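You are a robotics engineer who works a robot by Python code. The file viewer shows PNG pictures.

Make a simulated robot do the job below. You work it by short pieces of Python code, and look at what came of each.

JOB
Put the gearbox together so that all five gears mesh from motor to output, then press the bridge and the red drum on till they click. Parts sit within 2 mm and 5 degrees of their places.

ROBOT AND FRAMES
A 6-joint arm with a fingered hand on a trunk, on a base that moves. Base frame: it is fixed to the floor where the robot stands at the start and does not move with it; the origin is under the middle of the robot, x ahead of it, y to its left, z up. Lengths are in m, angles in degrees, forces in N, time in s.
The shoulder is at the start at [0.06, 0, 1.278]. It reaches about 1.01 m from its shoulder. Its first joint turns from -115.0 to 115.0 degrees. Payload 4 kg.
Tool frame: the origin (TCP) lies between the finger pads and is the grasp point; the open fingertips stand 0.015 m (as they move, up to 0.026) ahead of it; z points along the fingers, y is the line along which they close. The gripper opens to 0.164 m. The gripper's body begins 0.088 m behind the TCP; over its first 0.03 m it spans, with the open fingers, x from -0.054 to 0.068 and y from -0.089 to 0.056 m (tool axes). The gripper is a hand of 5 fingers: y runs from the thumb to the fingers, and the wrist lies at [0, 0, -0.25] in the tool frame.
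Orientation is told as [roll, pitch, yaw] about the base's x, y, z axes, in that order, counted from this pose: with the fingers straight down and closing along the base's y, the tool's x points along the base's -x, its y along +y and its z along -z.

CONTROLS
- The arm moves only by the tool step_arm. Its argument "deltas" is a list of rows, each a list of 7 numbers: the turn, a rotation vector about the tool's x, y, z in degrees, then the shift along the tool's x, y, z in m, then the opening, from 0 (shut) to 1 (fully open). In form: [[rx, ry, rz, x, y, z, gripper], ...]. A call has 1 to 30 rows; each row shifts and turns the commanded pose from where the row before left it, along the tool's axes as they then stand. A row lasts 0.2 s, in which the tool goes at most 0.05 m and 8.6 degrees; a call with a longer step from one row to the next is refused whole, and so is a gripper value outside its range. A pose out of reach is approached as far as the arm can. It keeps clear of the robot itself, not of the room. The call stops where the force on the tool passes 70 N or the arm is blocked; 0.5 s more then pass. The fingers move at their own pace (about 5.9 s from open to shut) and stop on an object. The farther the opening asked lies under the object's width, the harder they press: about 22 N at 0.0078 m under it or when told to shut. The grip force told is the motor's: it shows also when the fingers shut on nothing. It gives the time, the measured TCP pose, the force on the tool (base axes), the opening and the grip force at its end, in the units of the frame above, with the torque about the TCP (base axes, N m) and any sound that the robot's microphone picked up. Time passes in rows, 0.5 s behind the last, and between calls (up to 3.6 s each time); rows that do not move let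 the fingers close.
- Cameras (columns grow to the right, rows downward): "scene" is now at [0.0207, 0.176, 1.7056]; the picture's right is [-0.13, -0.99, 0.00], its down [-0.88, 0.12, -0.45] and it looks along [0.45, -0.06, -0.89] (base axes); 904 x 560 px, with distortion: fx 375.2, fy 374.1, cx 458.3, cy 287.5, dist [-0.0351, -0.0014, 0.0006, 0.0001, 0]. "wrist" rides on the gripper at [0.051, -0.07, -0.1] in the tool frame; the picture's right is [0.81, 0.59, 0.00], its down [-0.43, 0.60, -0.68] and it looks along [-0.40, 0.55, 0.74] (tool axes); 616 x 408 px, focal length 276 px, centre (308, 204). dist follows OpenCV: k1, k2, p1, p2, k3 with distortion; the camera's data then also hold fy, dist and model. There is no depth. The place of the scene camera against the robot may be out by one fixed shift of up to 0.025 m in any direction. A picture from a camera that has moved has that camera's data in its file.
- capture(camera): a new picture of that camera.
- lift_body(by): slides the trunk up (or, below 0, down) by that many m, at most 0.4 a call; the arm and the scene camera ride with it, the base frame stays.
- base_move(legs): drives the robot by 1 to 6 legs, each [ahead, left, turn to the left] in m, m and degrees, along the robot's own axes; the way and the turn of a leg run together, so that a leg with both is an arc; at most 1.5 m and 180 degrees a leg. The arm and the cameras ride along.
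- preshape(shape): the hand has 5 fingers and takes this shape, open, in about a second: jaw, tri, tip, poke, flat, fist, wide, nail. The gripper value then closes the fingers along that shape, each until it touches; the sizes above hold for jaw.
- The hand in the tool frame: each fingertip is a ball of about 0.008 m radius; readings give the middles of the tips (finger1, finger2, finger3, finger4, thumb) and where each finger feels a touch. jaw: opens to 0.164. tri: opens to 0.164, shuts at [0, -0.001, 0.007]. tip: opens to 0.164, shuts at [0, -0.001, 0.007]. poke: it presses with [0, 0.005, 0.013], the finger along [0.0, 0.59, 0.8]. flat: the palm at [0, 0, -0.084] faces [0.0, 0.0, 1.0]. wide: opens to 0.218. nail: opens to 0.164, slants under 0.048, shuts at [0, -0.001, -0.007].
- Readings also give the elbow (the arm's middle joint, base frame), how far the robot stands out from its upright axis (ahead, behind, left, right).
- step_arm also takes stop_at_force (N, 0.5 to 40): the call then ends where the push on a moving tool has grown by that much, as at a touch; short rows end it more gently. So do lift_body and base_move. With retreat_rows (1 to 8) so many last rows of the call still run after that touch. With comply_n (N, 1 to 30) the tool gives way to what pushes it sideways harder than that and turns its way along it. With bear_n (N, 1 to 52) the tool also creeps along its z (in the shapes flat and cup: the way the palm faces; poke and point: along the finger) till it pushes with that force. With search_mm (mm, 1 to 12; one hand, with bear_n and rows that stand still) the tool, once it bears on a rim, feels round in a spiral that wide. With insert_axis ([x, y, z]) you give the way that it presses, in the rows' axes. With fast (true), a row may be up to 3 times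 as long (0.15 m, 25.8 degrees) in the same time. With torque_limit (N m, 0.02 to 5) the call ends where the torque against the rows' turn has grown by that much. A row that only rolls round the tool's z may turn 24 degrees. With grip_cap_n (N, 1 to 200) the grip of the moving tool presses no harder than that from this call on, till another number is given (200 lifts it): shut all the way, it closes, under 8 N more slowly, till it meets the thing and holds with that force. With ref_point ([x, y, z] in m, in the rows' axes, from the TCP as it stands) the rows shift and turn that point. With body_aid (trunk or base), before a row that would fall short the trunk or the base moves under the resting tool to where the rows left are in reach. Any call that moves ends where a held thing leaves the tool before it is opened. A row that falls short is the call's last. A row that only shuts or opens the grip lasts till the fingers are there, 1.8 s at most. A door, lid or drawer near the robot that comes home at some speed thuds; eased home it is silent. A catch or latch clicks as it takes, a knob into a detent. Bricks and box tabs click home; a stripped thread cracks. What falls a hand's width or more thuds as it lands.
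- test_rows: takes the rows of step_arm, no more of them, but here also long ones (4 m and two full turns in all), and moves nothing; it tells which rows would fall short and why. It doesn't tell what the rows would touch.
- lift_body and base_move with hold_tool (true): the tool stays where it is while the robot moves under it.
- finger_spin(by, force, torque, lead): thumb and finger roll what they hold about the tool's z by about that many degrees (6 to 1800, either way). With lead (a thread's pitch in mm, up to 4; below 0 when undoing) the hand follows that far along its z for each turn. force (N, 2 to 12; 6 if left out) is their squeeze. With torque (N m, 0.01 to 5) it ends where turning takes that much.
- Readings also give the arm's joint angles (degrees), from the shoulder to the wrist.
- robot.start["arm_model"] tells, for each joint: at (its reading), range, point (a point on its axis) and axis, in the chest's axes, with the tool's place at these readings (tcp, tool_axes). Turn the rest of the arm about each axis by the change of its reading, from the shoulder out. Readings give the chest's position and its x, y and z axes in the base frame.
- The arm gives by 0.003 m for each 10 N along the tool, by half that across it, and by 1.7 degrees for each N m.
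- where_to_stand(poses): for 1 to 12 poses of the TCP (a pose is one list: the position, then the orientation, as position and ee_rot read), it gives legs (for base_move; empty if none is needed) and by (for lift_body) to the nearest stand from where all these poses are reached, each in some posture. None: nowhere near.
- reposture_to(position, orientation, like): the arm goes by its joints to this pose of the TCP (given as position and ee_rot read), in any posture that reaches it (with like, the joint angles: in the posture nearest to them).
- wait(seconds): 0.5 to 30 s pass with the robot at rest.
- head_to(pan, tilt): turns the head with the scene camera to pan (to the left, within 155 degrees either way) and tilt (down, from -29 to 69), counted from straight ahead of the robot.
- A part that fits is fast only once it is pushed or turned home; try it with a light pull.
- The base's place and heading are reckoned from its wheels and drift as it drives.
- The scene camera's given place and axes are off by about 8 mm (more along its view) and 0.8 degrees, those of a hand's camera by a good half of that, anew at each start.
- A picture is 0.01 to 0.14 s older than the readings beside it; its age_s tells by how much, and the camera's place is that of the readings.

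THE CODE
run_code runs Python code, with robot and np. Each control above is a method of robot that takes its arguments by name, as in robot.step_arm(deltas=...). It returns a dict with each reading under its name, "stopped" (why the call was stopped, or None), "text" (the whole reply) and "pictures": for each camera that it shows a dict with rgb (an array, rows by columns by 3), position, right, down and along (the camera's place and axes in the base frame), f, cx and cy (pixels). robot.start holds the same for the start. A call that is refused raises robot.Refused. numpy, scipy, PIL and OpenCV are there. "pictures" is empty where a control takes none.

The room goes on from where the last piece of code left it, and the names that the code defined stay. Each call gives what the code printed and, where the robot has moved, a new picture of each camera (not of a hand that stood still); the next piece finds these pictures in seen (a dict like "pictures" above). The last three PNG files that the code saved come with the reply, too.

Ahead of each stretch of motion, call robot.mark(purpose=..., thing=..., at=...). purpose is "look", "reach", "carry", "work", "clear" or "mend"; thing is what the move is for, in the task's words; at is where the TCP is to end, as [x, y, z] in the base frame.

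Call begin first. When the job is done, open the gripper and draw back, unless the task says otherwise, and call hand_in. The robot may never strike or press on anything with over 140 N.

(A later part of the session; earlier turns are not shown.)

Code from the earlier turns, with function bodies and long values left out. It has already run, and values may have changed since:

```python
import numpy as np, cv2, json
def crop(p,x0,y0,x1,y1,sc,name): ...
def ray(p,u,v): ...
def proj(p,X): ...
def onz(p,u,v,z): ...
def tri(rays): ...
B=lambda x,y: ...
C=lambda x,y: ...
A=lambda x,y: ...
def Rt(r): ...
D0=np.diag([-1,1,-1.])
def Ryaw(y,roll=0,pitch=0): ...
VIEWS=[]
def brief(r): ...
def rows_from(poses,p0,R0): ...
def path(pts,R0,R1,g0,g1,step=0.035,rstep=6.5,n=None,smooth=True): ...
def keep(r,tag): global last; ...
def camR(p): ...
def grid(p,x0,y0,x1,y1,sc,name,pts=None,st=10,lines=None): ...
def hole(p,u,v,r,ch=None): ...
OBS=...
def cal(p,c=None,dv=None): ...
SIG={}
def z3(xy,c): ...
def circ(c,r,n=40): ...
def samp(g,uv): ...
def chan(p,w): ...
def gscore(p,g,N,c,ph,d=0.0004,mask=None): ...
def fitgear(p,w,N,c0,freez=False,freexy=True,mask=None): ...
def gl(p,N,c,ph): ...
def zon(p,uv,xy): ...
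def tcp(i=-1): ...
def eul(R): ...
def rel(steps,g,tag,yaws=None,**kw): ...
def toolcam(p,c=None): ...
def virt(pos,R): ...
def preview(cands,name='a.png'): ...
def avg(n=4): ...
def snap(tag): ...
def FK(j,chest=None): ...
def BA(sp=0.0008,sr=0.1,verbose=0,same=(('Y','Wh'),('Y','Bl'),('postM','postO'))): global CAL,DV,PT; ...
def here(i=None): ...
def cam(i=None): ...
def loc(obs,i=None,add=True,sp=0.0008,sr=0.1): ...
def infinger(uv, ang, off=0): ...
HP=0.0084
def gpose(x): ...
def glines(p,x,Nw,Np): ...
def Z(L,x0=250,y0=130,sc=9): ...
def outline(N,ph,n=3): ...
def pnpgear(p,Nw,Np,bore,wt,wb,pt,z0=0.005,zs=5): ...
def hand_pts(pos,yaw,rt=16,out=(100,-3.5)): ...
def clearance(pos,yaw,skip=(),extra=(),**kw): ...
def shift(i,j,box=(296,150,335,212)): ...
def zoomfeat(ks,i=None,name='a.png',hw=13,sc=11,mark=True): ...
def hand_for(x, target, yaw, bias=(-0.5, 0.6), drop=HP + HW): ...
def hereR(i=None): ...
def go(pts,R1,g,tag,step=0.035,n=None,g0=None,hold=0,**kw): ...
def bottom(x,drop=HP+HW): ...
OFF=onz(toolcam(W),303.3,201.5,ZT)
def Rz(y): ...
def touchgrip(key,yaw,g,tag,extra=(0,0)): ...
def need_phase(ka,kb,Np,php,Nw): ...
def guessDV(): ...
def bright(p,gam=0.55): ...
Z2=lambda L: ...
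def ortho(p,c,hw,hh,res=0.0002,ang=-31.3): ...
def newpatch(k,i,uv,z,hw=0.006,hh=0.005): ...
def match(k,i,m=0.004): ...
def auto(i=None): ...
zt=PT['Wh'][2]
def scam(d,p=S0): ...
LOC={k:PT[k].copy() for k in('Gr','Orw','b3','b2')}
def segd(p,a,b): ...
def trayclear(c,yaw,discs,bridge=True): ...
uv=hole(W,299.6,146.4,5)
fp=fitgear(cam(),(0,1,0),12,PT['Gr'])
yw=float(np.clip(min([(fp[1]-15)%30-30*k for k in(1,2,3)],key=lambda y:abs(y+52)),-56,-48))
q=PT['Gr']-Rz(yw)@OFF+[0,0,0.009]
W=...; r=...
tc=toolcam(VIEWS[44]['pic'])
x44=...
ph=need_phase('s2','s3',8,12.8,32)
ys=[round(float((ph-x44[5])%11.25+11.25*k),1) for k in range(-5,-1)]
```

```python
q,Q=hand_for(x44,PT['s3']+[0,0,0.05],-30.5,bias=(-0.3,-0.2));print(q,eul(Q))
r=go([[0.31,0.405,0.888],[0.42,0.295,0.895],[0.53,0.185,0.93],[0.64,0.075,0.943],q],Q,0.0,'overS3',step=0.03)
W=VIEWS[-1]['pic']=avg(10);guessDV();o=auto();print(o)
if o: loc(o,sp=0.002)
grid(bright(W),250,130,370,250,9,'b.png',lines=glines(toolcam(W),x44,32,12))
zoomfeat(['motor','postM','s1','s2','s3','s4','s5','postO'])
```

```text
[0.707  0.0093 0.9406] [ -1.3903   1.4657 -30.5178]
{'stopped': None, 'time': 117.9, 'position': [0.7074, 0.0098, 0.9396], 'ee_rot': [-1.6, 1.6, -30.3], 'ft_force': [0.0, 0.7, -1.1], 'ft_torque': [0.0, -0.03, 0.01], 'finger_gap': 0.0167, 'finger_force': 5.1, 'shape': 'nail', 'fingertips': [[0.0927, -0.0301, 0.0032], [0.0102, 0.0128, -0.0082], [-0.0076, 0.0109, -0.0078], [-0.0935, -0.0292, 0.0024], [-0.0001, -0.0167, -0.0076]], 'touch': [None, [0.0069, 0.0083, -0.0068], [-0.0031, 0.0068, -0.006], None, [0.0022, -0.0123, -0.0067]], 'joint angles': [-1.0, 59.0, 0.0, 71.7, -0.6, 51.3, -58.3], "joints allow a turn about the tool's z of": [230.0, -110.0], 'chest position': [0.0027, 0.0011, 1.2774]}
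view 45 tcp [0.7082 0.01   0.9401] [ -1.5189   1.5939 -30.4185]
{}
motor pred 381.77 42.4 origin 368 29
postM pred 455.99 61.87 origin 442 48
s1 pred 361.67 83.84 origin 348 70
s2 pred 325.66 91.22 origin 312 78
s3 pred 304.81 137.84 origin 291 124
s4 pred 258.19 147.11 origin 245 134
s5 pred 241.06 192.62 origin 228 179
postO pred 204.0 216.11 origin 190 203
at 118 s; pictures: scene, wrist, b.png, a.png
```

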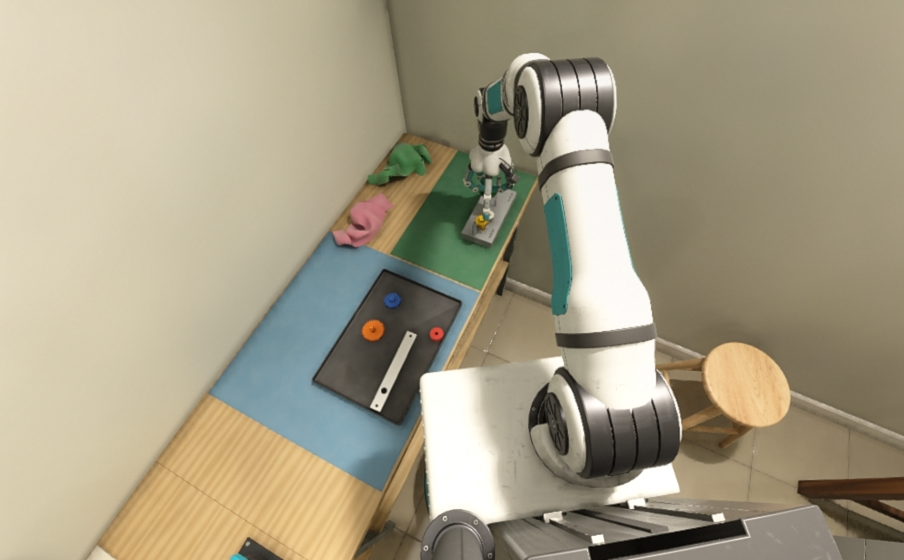

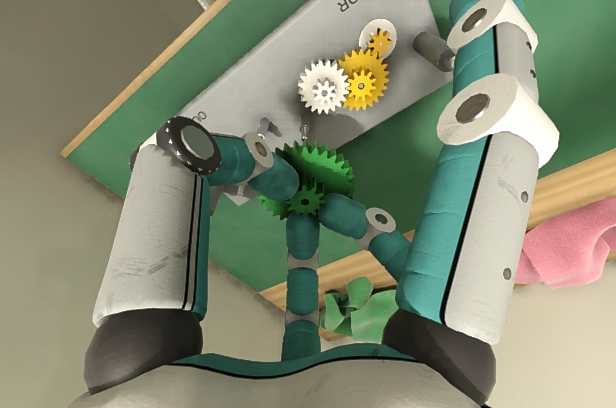

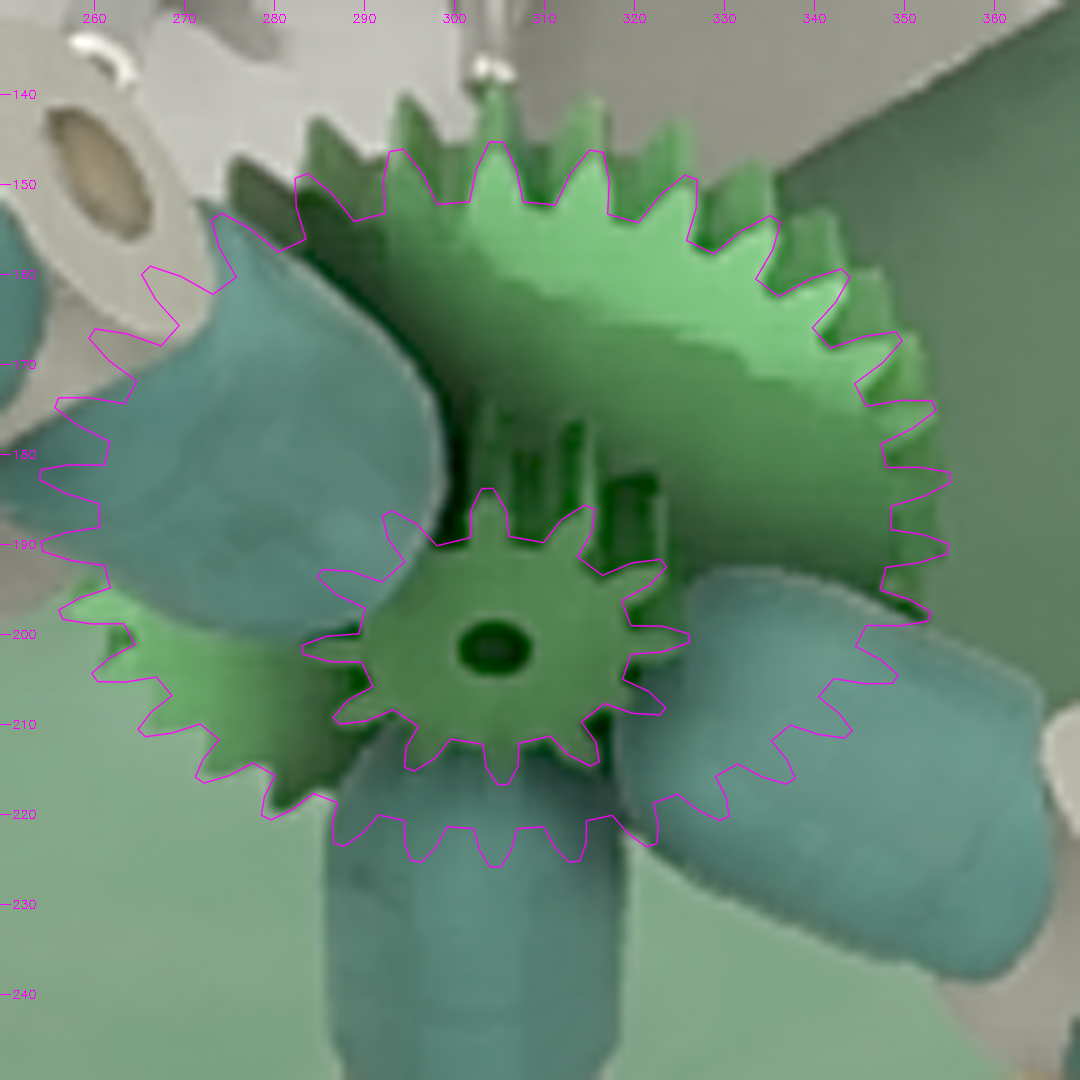

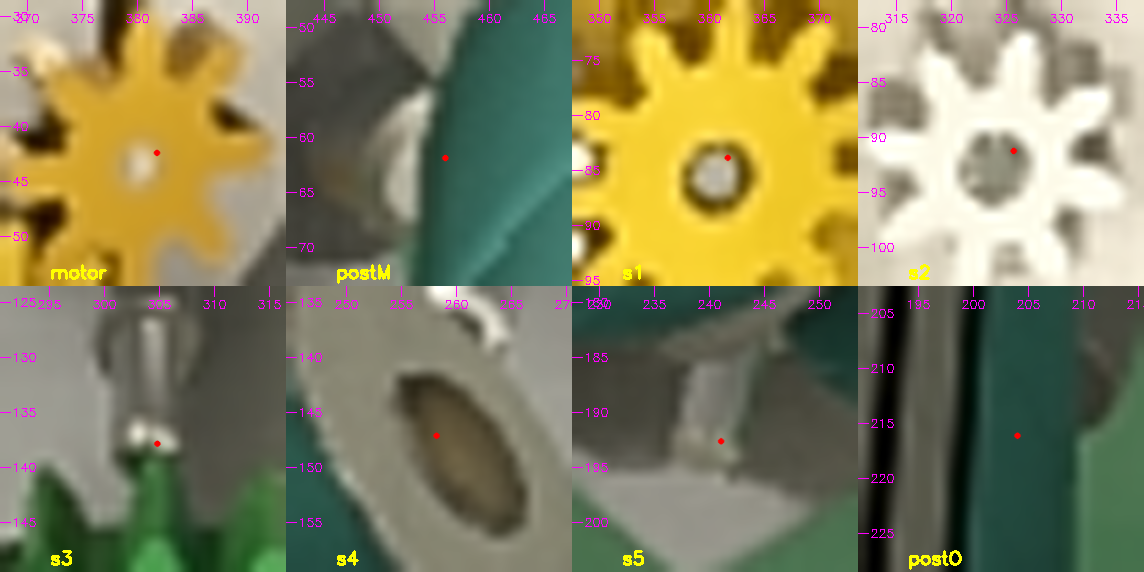

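```python
h=loc({'motor':(380.3,43.5),'s1':(360.7,85.4),'s2':(324.0,92.8),'s3':(303.8,139.2),'s5':(239.5,193.6)},sp=0.002)
p=cam()
fw=fitgear(p,(0,0,1),20,PT['s2']-[0,0,0.008]);fp=fitgear(p,(0,0,1),8,PT['s2']+[0,0,0.0004]);print(fw,fp)
x45=x44.copy();x45[:2]+=[0.1,0.15];x45[3:5]=[0.4,-1.2];x45[5]-=0.1
ph=need_phase('s2','s3',8,fp[1],32);yw=(ph-x45[5])%11.25-33.75;print(yw)
q,Q=hand_for(x45,PT['s3']+[0,0,0.004],yw,bias=(-0.3,-0.2));print(q,eul(Q))
assert -35<yw<-26
r=go([q+[0,0,0.02],q],Q,0.0,'atS3',n=7)
W=VIEWS[-1]['pic']=avg(10);guessDV();o=auto();print(o)
if o: loc(o,sp=0.002)
grid(bright(W),250,130,370,250,9,'b.png',lines=glines(toolcam(W),x45,32,12))
zoomfeat(['motor','postM','s1','s2','s4','s5','postO'])
```

```text
loc [0.707  0.0105 0.9391] {'motor': [0.19, 0.21], 's1': [-0.29, -0.25], 's2': [0.32, -0.23], 's3': [-0.28, -0.04], 's5': [0.24, 0.34]}
(array([0.6747, 0.01  , 0.8679]), np.float64(15.452113558191975), np.float64(35.507324961522656)) (array([0.6747, 0.01  , 0.8763]), np.float64(12.440541593830606), np.float64(27.977921895486084))
-30.30042714034083
[0.707  0.0093 0.8947] [ -0.7001   1.     -30.3065]
{'stopped': None, 'time': 119.6, 'position': [0.708, 0.0094, 0.8962], 'ee_rot': [-0.3, 0.8, -30.4], 'ft_force': [0.3, 0.4, -0.3], 'ft_torque': [0.0, -0.02, -0.01], 'finger_gap': 0.0167, 'finger_force': 4.9, 'shape': 'nail', 'fingertips': [[0.0927, -0.0301, 0.0032], [0.0102, 0.0128, -0.0082], [-0.0076, 0.0109, -0.0078], [-0.0935, -0.0292, 0.0024], [-0.0001, -0.0167, -0.0076]], 'touch': [None, [0.0075, 0.0082, -0.0076], [-0.0031, 0.0073, -0.0058], None, [0.0017, -0.0126, -0.0063]], 'joint angles': [-0.7, 63.2, 0.0, 71.1, 0.1, 46.5, -59.0], "joints allow a turn about the tool's z of": [230.0, -110.0], 'chest position': [0.0025, 0.0012, 1.2774]}
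view 46 tcp [0.7084 0.0097 0.8957] [ -0.4431   0.8771 -30.4812]
{}
motor pred 402.54 58.54 origin 389 45
postM pred 507.55 91.99 origin 494 78
s1 pred 375.86 109.38 origin 362 96
s2 pred 331.1 120.06 origin 318 107
s4 pred 247.46 187.87 origin 234 174
s5 pred 228.06 238.89 origin 215 225
postO pred 185.16 262.92 origin 172 249
at 120 s; pictures: scene, wrist, b.png, a.png
```

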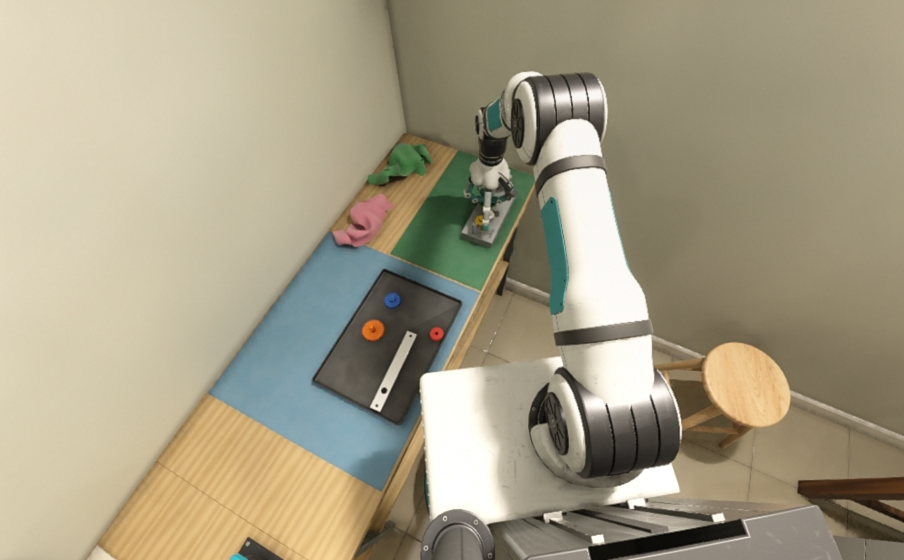

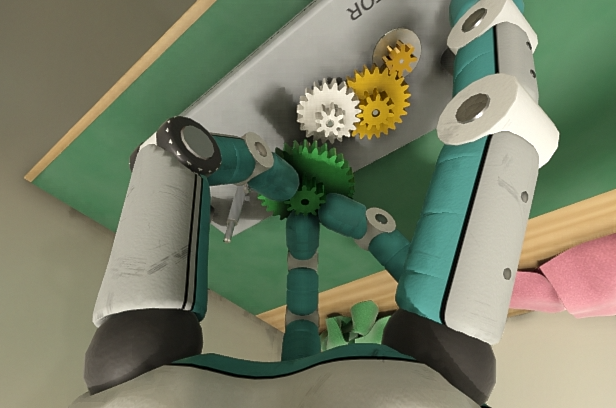

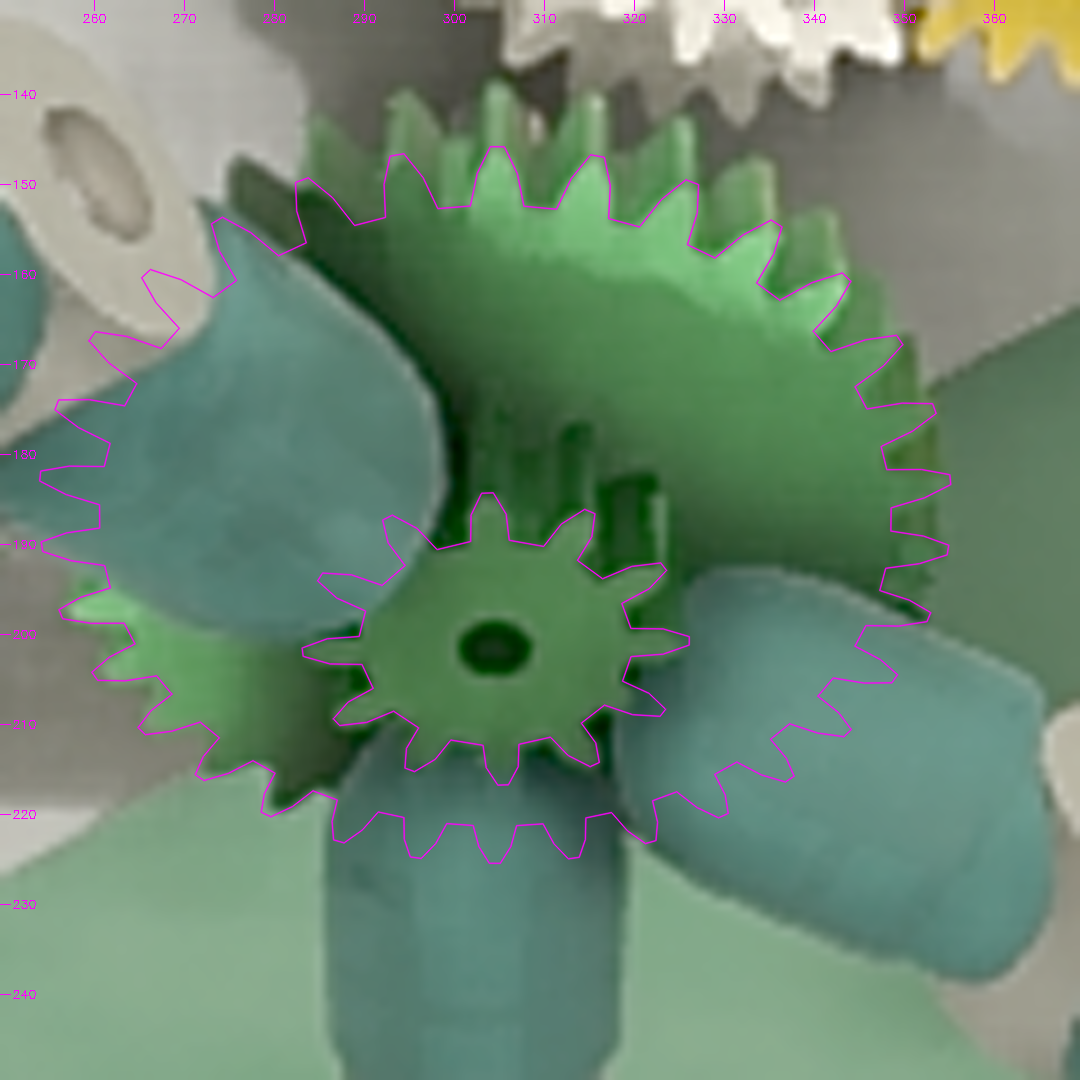

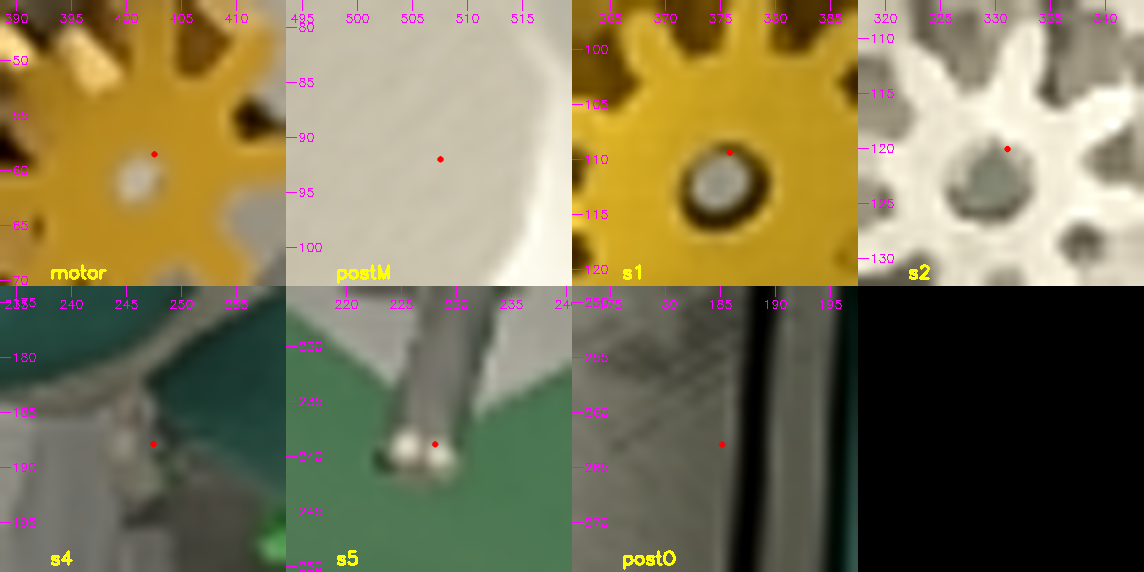

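```python
h=loc({'motor':(401.0,61.0),'s1':(375.0,112.1),'s2':(329.6,122.8),'s5':(226.4,240.8),'s4':(246.2,190.8)},sp=0.002)
BA(sp=0.001,verbose=2)
tc=toolcam(W)
x46=pnpgear(tc,32,12,Z([(495,648)])[0],Z([(497,147),(597,155),(691,182),(776,224),(846,280),(60,612),(272,810)]),Z([(236,156),(318,117),(405,89),(499,80),(595,90),(686,116),(766,156),(830,208)]),Z([(487,494),(590,512),(662,568),(304,651),(337,722)]),z0=0.007,zs=1)
d=PT['s3']-bottom(x46);print(d,PT['s3']-bottom(x45))
assert np.abs(d[:2]).max()<0.002 and d[2]<-0.002
r=rel([[d[0]*.7,d[1]*.7,-0.0005],[d[0]*.3,d[1]*.3,-0.0008]]+[[0,0,-0.0007]]*9,0.0,'ins3',stop_at_force=2.5)
W=VIEWS[-1]['pic']=avg(8);guessDV()
grid(bright(W),250,110,370,230,9,'b.png',lines=glines(toolcam(W),x46,32,12))
zoomfeat(['motor','s1','s2','s4','s5'])
```

```text
loc [0.7072 0.0099 0.8949] {'motor': [0.26, 0.17], 's1': [-0.38, -0.19], 's2': [0.14, -0.11], 's5': [0.34, 0.5], 's4': [-0.15, -0.35]}
45 [-0.03  0.04  0.06] [-0.98  0.3  -0.78] {'s1': [-0.2, -0.3], 'motor': [0.1, 0.2], 's5': [0.2, 0.2], 's2': [0.3, -0.2], 's3': [-0.2, -0.1]}
46 [ 0.04 -0.05  0.04] [-1.03 -0.03 -0.59] {'s1': [-0.3, -0.2], 'motor': [0.2, 0.2], 's5': [0.2, 0.3], 's4': [-0.1, -0.3], 's2': [0.1, -0.1]}
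cost 72.6 rot [ 0.1092 -0.1479 -0.4664] t [ 2.9415  0.3713 -8.5362] f -0.0012
pose [-2.46 -1.41  7.82  0.54 -0.47 -2.26 -3.67] rms 0.28
[ 0.0004 -0.0004 -0.005 ] [-0.0004 -0.0006 -0.0042]
{'stopped': "stopped in row 9: the force on the tool changed by as much as was asked; the commanded pose now lies on the row's line, as far along as the tool got", 'time': 121.9, 'position': [0.7082, 0.0084, 0.8928], 'ee_rot': [-0.3, 0.8, -30.4], 'ft_force': [0.1, -0.7, 0.7], 'ft_torque': [0.01, 0.0, -0.01], 'finger_gap': 0.0174, 'finger_force': 4.7, 'shape': 'nail', 'fingertips': [[0.0927, -0.0301, 0.0032], [0.0102, 0.0128, -0.0082], [-0.0076, 0.0109, -0.0078], [-0.0935, -0.0292, 0.0024], [-0.0001, -0.0167, -0.0076]], 'touch': [None, [0.0085, 0.0076, -0.0068], [-0.0043, 0.0081, -0.0062], None, [0.0015, -0.012, -0.0064]], 'joint angles': [-0.7, 63.8, 0.0, 70.5, 0.2, 46.5, -59.0], "joints allow a turn about the tool's z of": [230.0, -110.0], 'chest position': [0.0024, 0.0012, 1.2774], 'stopped in row 9': "the force on the tool changed by as much as was asked; the commanded pose now lies on the row's line, as far along as the tool got"}
view 47 tcp [0.7085 0.0106 0.8934] [ -0.5033   0.8317 -30.4847]
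motor pred 403.79 60.44 origin 390 47
s1 pred 376.76 111.99 origin 363 98
s2 pred 331.05 122.97 origin 318 109
s4 pred 246.2 191.67 origin 233 178
s5 pred 226.48 242.84 origin 213 229
at 122 s; pictures: scene, wrist, b.png, a.png
```

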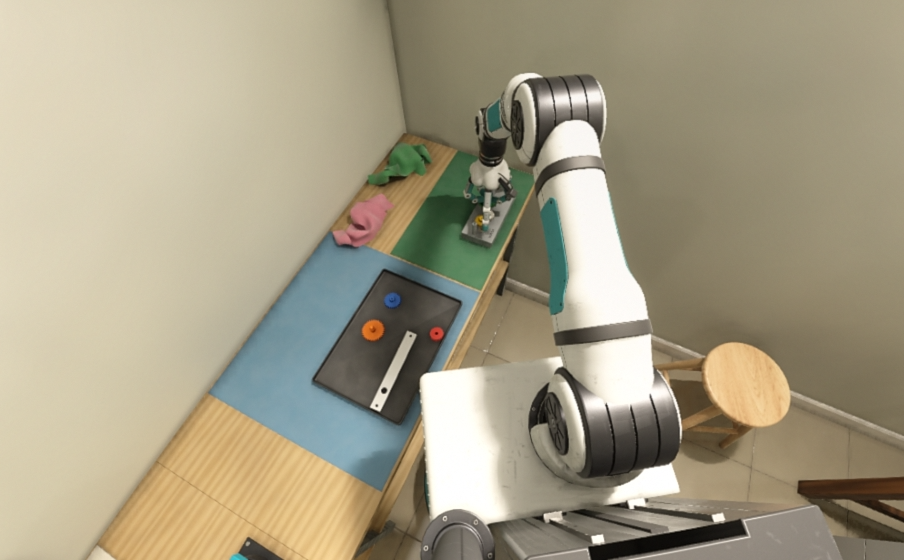

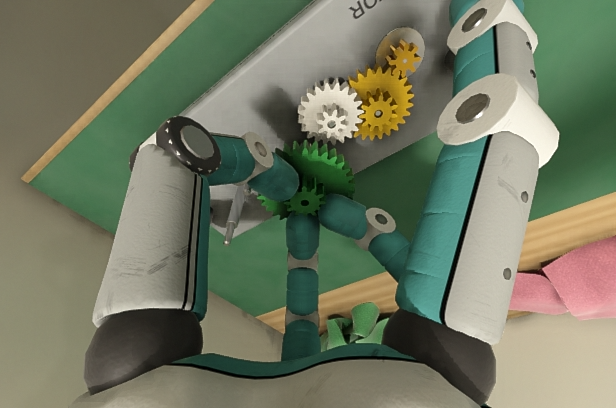

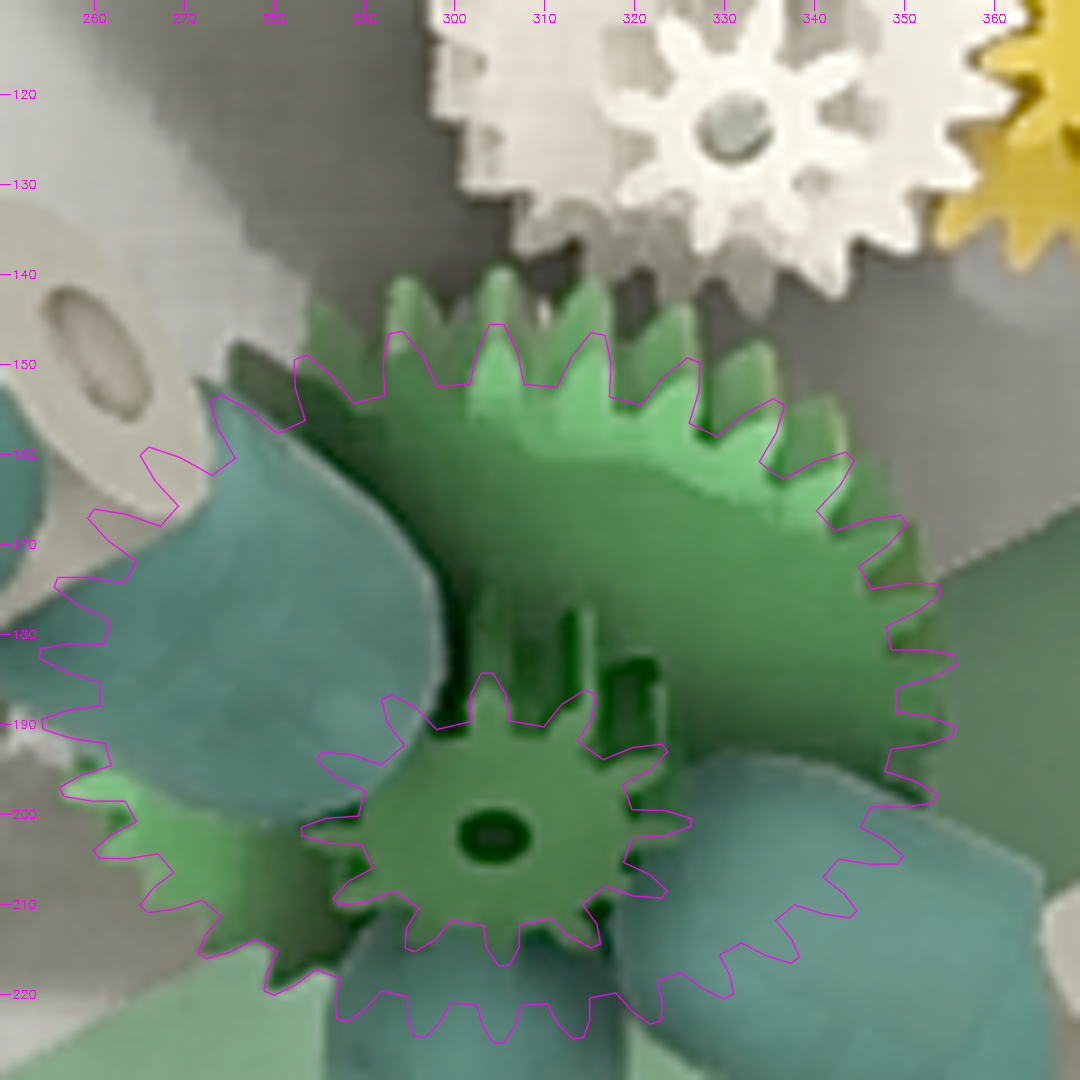

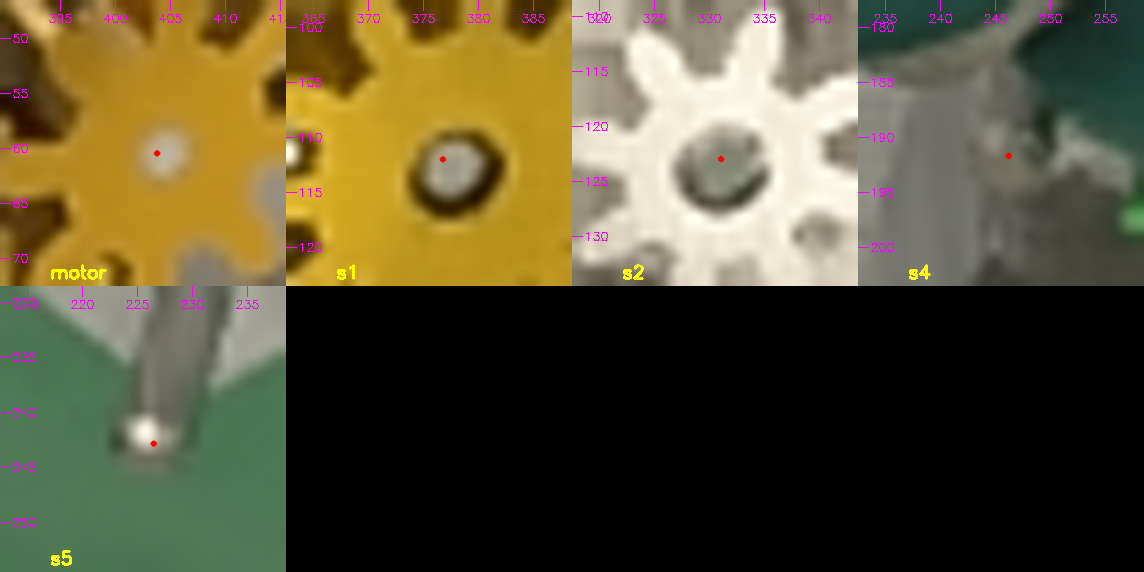

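```python
h=loc({'motor':(404.3,60.4),'s1':(377.7,112.7),'s2':(331.1,123.5),'s5':(226.4,243.3),'s4':(246.4,192.6)},sp=0.002)
print(PT['s3']-bottom(x46),here(47)-here(46))
print('v38',proj(cam(38),PT['s2']),D0@hereR(38).T@(PT['s2']-here(38)),'v28',proj(cam(28),PT['s1']),D0@hereR(28).T@(PT['s1']-here(28)))
for k in('motor','s1','s2','s3','s4','s5','postM','postO'): print(k,PT[k])
print('s3 tip in hand',D0@hereR().T@(PT['s3']-here()))
for hh in(0.0135,0.0144,0.015,0.016): print(hh,(onz(cam(),304.5,202.5,PT['s3'][2]+hh)-PT['s3'])*1e3)
p=cam(47)
for nm,w,N,Np,k in(('white',(0,0,1),20,8,'s2'),('yellow',(1,0,-1),24,11,'s1')):
    a=fitgear(p,w,N,PT[k]-[0,0,0.008]);b=fitgear(p,(1,0,0),Np,PT[k]);print(nm,zon(p,proj(p,a[0])[0],PT[k])-PT[k],zon(p,proj(p,b[0])[0],PT[k])-PT[k],a[1],b[1])
```

```text
loc [0.7084 0.0094 0.8924] {'motor': [0.22, 0.25], 's1': [-0.35, -0.3], 's2': [0.35, -0.05], 's5': [0.09, 0.37], 's4': [-0.13, -0.19]}
[-0.0007 -0.0002 -0.0023] [ 0.001  -0.0003 -0.0027]
v38 [[303.0152 199.6332]] [-0.0009 -0.001   0.0051] v28 [[302.0934 199.9005]] [-0.0011 -0.0018  0.0064]
motor [0.6397 0.0309 0.8611]
s1 [0.6637 0.0304 0.868 ]
s2 [0.6748 0.01   0.876 ]
s3 [0.705  0.0093 0.8836]
s4 [ 0.7194 -0.0169  0.8916]
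s5 [ 0.7531 -0.0177  0.8997]
postM [0.6292 0.0577 0.9008]
postO [ 0.7848 -0.0369  0.9008]
s3 tip in hand [-0.0028 -0.0017 -0.0089]
0.0135 [ 4.2376  1.6561 13.5   ]
0.0144 [ 3.5018  1.3462 14.4   ]
0.015 [ 3.0113  1.1396 15.    ]
0.016 [ 2.1938  0.7953 16.    ]
white [ 0.0001 -0.0001 -0.008 ] [ 0.0001 -0.0001  0.0005] 15.218790472239714 12.322266709047138
yellow [-0.0001  0.0001 -0.0072] [-0.0001  0.0001  0.0012] 11.971401562118057 8.54484648121256
at 122 s; pictures: none, as the robot has not moved
```

```python
r=rel([[-0.0008,-0.0002,0],[-0.0004,-0.0001,-0.0003]]+[[0,0,-0.0006]]*9,0.0,'ins3b',stop_at_force=2.5)
W=VIEWS[-1]['pic']=avg(8);guessDV()
grid(bright(W),250,110,370,230,9,'b.png',lines=glines(toolcam(W),x46,32,12))
zoomfeat(['motor','s1','s2','s4','s5'])
```

```text
{'stopped': None, 'time': 124.3, 'position': [0.7071, 0.0089, 0.8861], 'ee_rot': [-0.3, 0.8, -30.4], 'ft_force': [0.5, -0.5, 1.4], 'ft_torque': [0.0, 0.03, 0.0], 'finger_gap': 0.0174, 'finger_force': 5.1, 'shape': 'nail', 'fingertips': [[0.0927, -0.0301, 0.0032], [0.0102, 0.0128, -0.0082], [-0.0076, 0.0109, -0.0078], [-0.0935, -0.0292, 0.0024], [-0.0001, -0.0167, -0.0076]], 'touch': [None, [0.0074, 0.0071, -0.008], [-0.0035, 0.0063, -0.0057], None, [0.0009, -0.012, -0.0076]], 'joint angles': [-0.7, 64.1, 0.0, 70.8, 0.2, 45.8, -59.1], "joints allow a turn about the tool's z of": [230.0, -110.0], 'chest position': [0.0025, 0.0012, 1.2774]}
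view 48 tcp [0.708  0.0096 0.8864] [ -0.3924   0.7896 -30.4413]
motor pred 407.34 67.02 origin 394 54
s1 pred 379.11 119.87 origin 366 106
s2 pred 331.86 131.53 origin 318 118
s4 pred 244.12 201.99 origin 231 188
s5 pred 224.0 253.67 origin 211 240
at 124 s; pictures: scene, wrist, b.png, a.png
```

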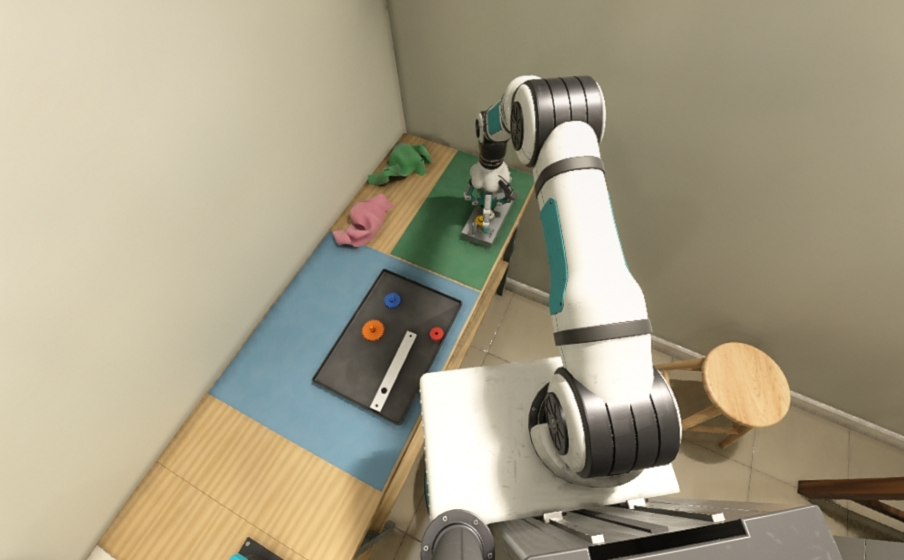

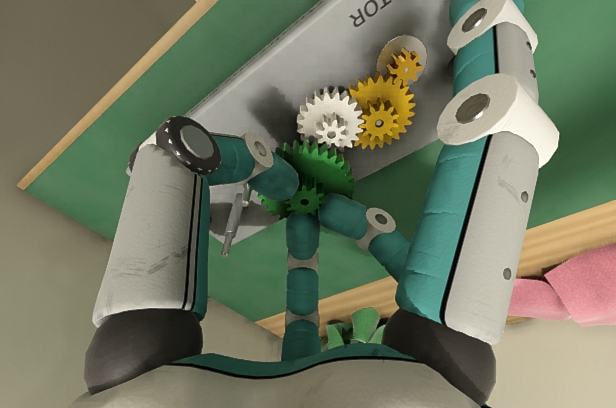

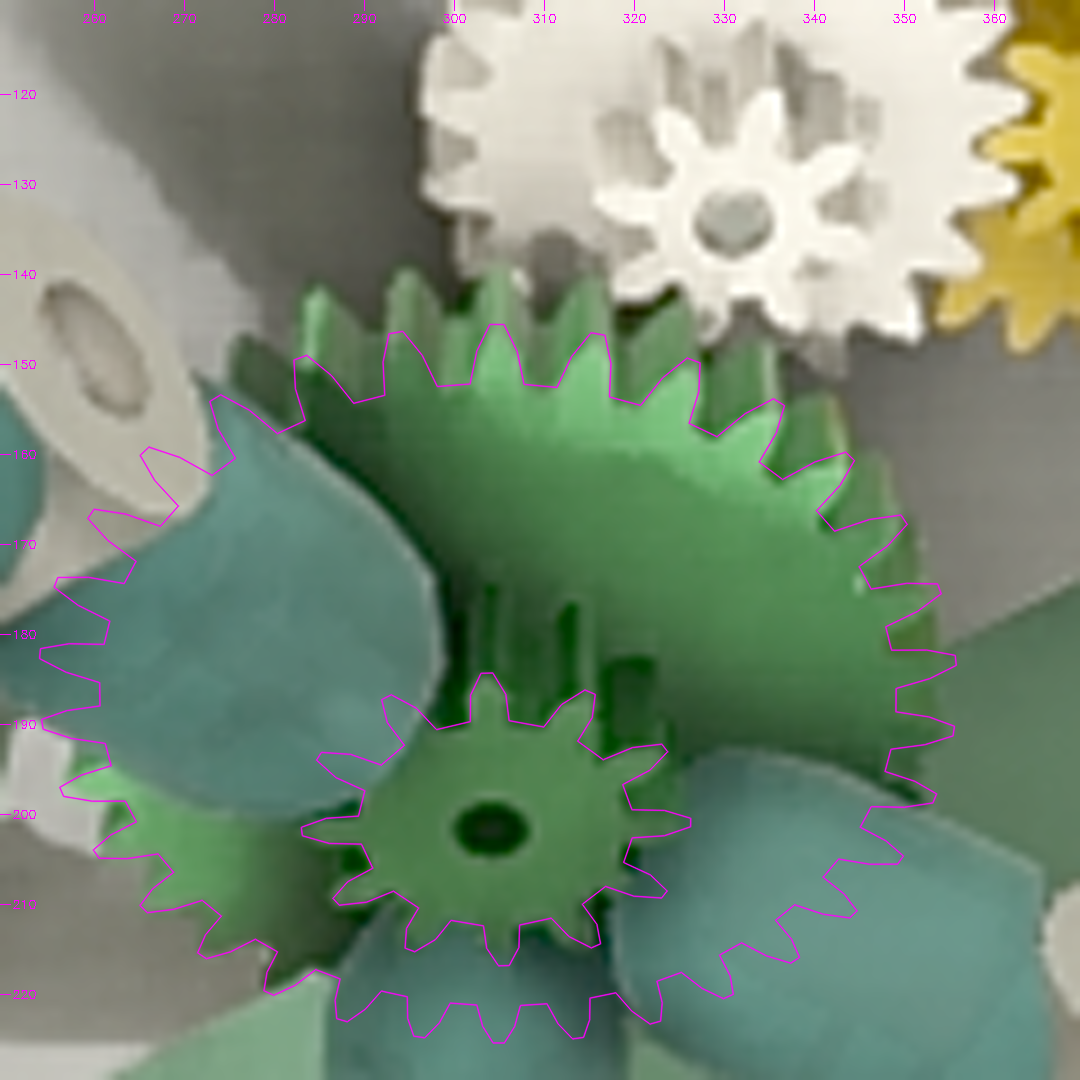

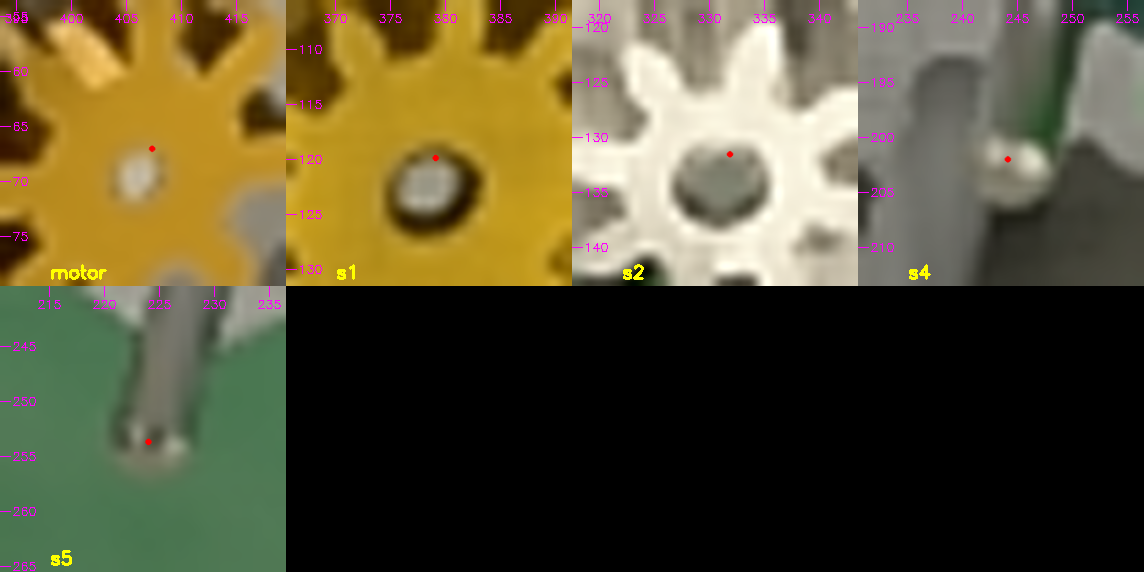

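```python
h=loc({'motor':(405.9,69.5),'s1':(378.3,122.5),'s2':(331.0,133.9),'s5':(224.0,255.0),'s4':(244.4,204.2)},sp=0.002)
print(PT['s3']-bottom(x46))
r=rel([[0,0,-0.0008]]*16,0.0,'ins3c',stop_at_force=3)
W=VIEWS[-1]['pic']=avg(8);guessDV()
grid(bright(W),250,110,370,230,9,'b.png',lines=glines(toolcam(W),x46,32,12))
zoomfeat(['motor','s1','s2','s4','s5'])
```

```text
loc [0.7063 0.009  0.8862] {'motor': [0.19, 0.31], 's1': [-0.14, -0.31], 's2': [0.15, 0.02], 's5': [0.06, 0.18], 's4': [-0.39, -0.28]}
[0.0014 0.0002 0.0039]
{'stopped': "stopped in row 15: the force on the tool changed by as much as was asked; the commanded pose now lies on the row's line, as far along as the tool got", 'time': 127.8, 'position': [0.7056, 0.008, 0.8782], 'ee_rot': [-0.3, 0.8, -30.4], 'ft_force': [0.6, 0.0, 0.6], 'ft_torque': [0.01, 0.0, -0.01], 'finger_gap': 0.0175, 'finger_force': 5.6, 'shape': 'nail', 'fingertips': [[0.0927, -0.0301, 0.0032], [0.01, 0.0131, -0.0076], [-0.0076, 0.0109, -0.0078], [-0.0935, -0.0292, 0.0024], [-0.0001, -0.0167, -0.0076]], 'touch': [None, [0.0077, 0.009, -0.0065], [-0.0032, 0.0074, -0.0075], None, [0.0016, -0.0114, -0.0057]], 'joint angles': [-0.6, 65.2, 0.0, 70.2, 0.2, 45.4, -59.1], "joints allow a turn about the tool's z of": [230.0, -110.0], 'chest position': [0.0024, 0.0012, 1.2774], 'stopped in row 15': "the force on the tool changed by as much as was asked; the commanded pose now lies on the row's line, as far along as the tool got"}
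view 49 tcp [0.7072 0.0083 0.8782] [ -0.49     0.8167 -30.3599]
motor pred 412.99 76.19 origin 399 63
s1 pred 383.23 130.41 origin 370 117
s2 pred 334.21 142.89 origin 321 129
s4 pred 242.91 215.27 origin 229 202
s5 pred 222.15 267.44 origin 209 254
at 128 s; pictures: scene, wrist, b.png, a.png
```

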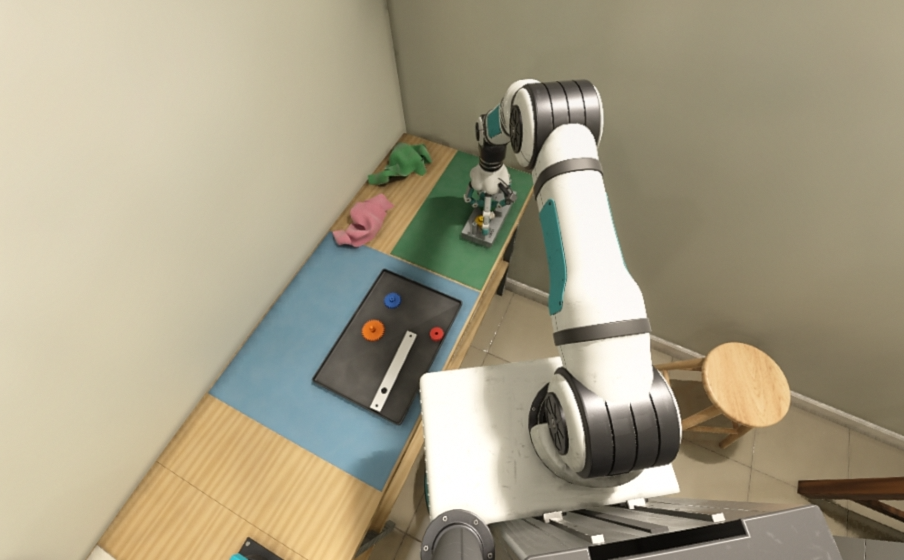

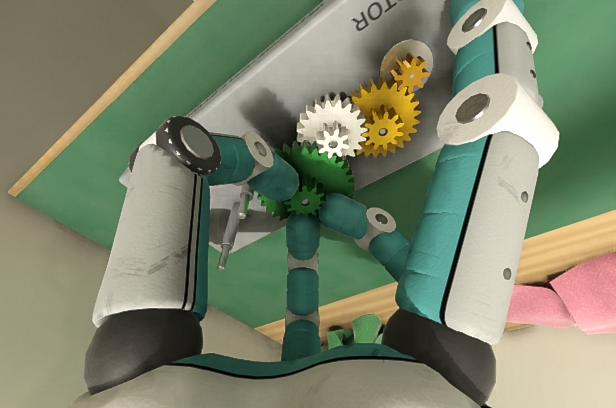

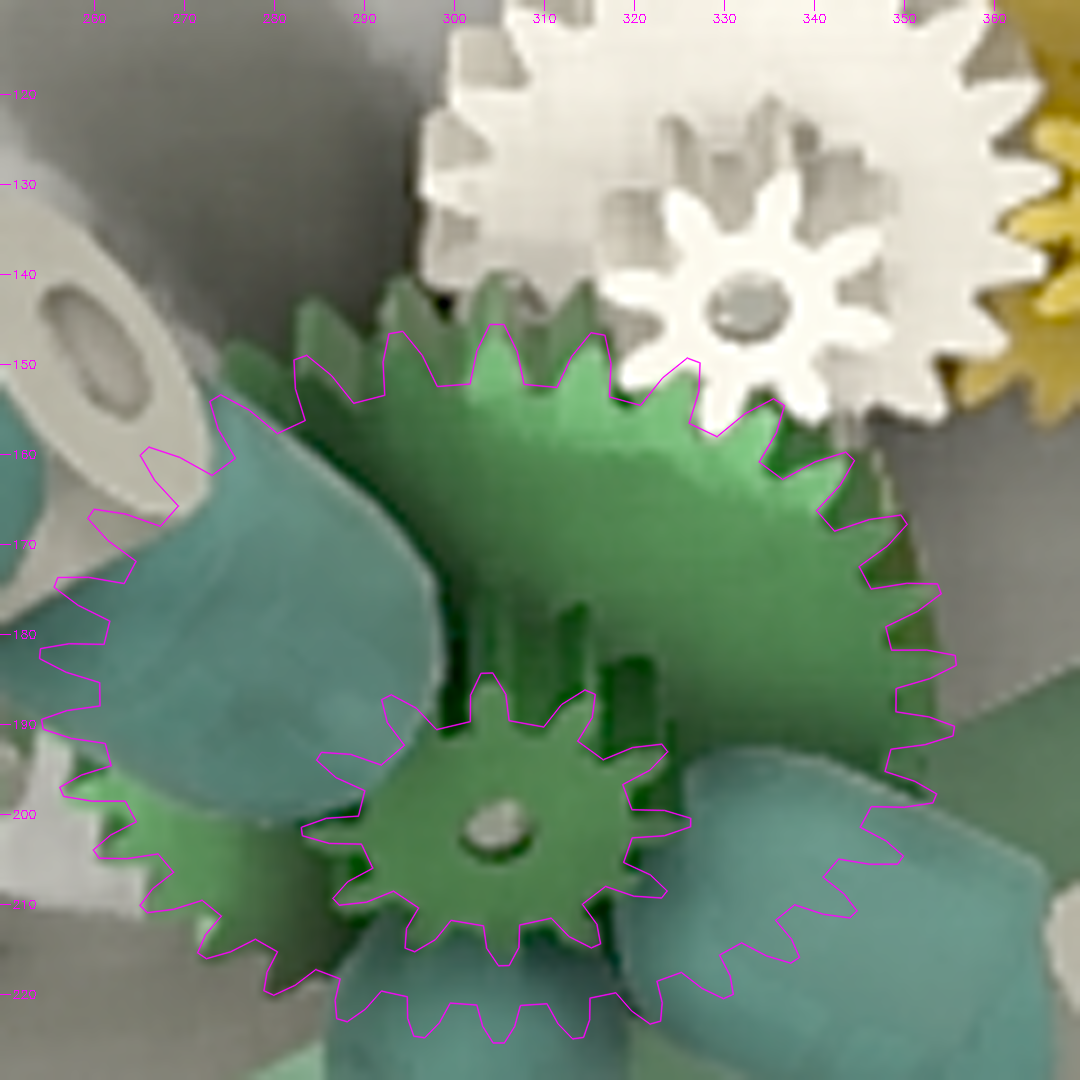

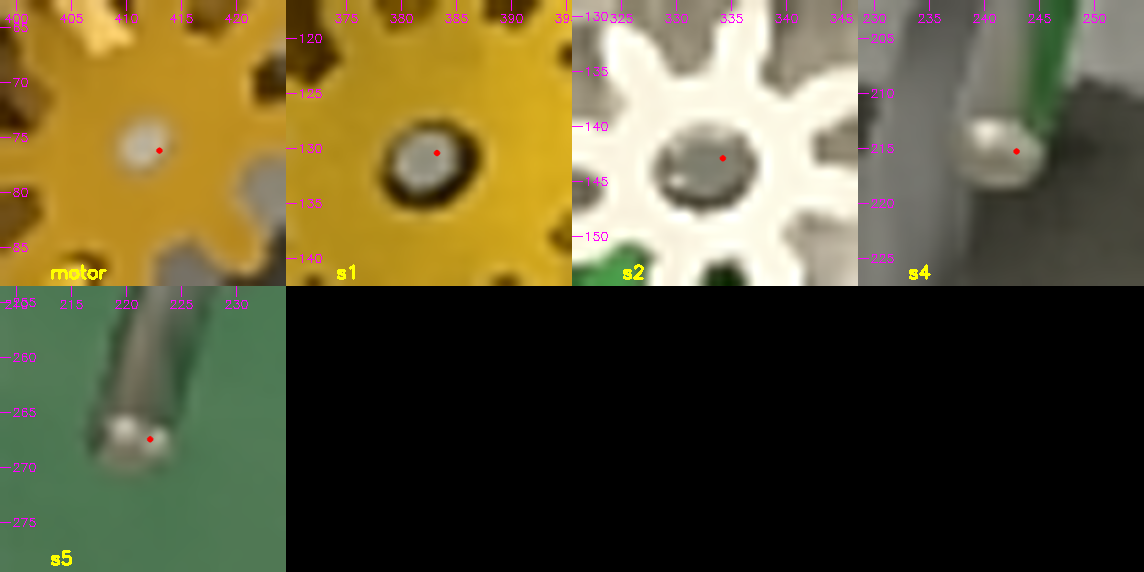

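```python
h=loc({'motor':(411.6,75.8),'s1':(382.3,131.0),'s2':(332.7,143.3),'s3':(304.7,201.2),'s5':(220.2,268.3),'s4':(241.5,216.2)},sp=0.002)
print(PT['s3']-bottom(x46),'s3 in hand',D0@hereR().T@(PT['s3']-here()),x46)
robot.mark(purpose='clear',thing='green gear',at=[0.706,0.009,0.935])
r=rel([[0,0,0]]*2+[[0,0,0.001],[0,0,0.003],[0,0,0.008],[0,0,0.014],[0,0,0.016],[0,0,0.010]],0.168,'relG')
W=VIEWS[-1]['pic']=avg(8);guessDV();iRG=len(VIEWS)-1
grid(W,250,30,410,190,7,'a.png',pts=proj(cam(),np.array([PT[k] for k in('motor','s1','s2','s3')])))
for i in(3,4):
    print(fitgear(cam(i),(0,0,1),8,PT['Bl']),[ (N,fitgear(cam(i),(0,0,1),N,PT['Bl']-[0,0,HP])[1:]) for N in(27,28,29)])
for y in(-30,-26,-22,-18,50,54,58,62): print(y,trayclear(PT['Bl'],y,[('or',LOC['Orw'],.029),('rd',PT['Rd'],.018)]))
```

```text
loc [0.7063 0.0089 0.8775] {'motor': [0.3, 0.35], 's1': [-0.2, -0.31], 's2': [0.08, 0.0], 's3': [-0.4, -0.28], 's5': [0.33, 0.19], 's4': [-0.34, -0.08]}
[0.0014 0.0004 0.0127] s3 in hand [-0.0015 -0.0003  0.0061] [-2.4597 -1.4146  7.8239  0.5363 -0.4726 -2.2608 -3.6711]
{'stopped': None, 'time': 130.7, 'position': [0.7078, 0.0083, 0.9299], 'ee_rot': [-0.3, 0.8, -30.4], 'ft_force': [-0.2, 0.0, 0.0], 'ft_torque': [-0.02, 0.03, 0.01], 'finger_gap': 0.0274, 'finger_force': 0.0, 'shape': 'nail', 'fingertips': [[0.1132, -0.036, -0.0105], [0.0128, 0.0178, -0.0064], [-0.0122, 0.0175, -0.007], [-0.1113, -0.0357, -0.0088], [-0.0003, -0.0225, -0.0069]], 'joint angles': [-0.7, 59.3, 0.0, 73.0, 0.1, 48.5, -59.0], "joints allow a turn about the tool's z of": [230.0, -110.0], 'chest position': [0.0024, 0.0012, 1.2774]}
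view 50 tcp [0.7061 0.0084 0.9299] [ -0.462    0.8334 -30.36  ]
(array([0.4583, 0.2956, 0.841 ]), np.float64(20.279493357839986), np.float64(10.124531452236514)) [(27, (np.float64(5.223807052954756), np.float64(6.854433554598452))), (28, (np.float64(2.8734641079331538), np.float64(9.259322931259199))), (29, (np.float64(0.7843174687129706), np.float64(7.749953512341249)))]
(array([0.4607, 0.2965, 0.841 ]), np.float64(16.63365466762758), np.float64(8.364374227130936)) [(27, (np.float64(11.272583085994693), np.float64(9.485829963122317))), (28, (np.float64(2.3643226547819562), np.float64(11.781269463245499))), (29, (np.float64(6.534344946988613), np.float64(9.414140386952424)))]
-30 [(('f1', 'or'), -1), (('f4', 'rim'), 9)]
-26 [(('f1', 'or'), 5), (('f4', 'rim'), 11)]
-22 [(('f1', 'or'), 11), (('f4', 'rim'), 12)]
-18 [(('f1', 'bridge'), 6), (('f4', 'rim'), 13)]
50 [(('f4', 'rim'), 8), (('f1', 'rim'), 35)]
54 [(('f4', 'rim'), 11), (('f1', 'rim'), 30)]
58 [(('f4', 'rim'), 13), (('f1', 'rim'), 22)]
62 [(('f1', 'rim'), 14), (('f4', 'rim'), 15)]
at 131 s; pictures: scene, wrist, a.png
```

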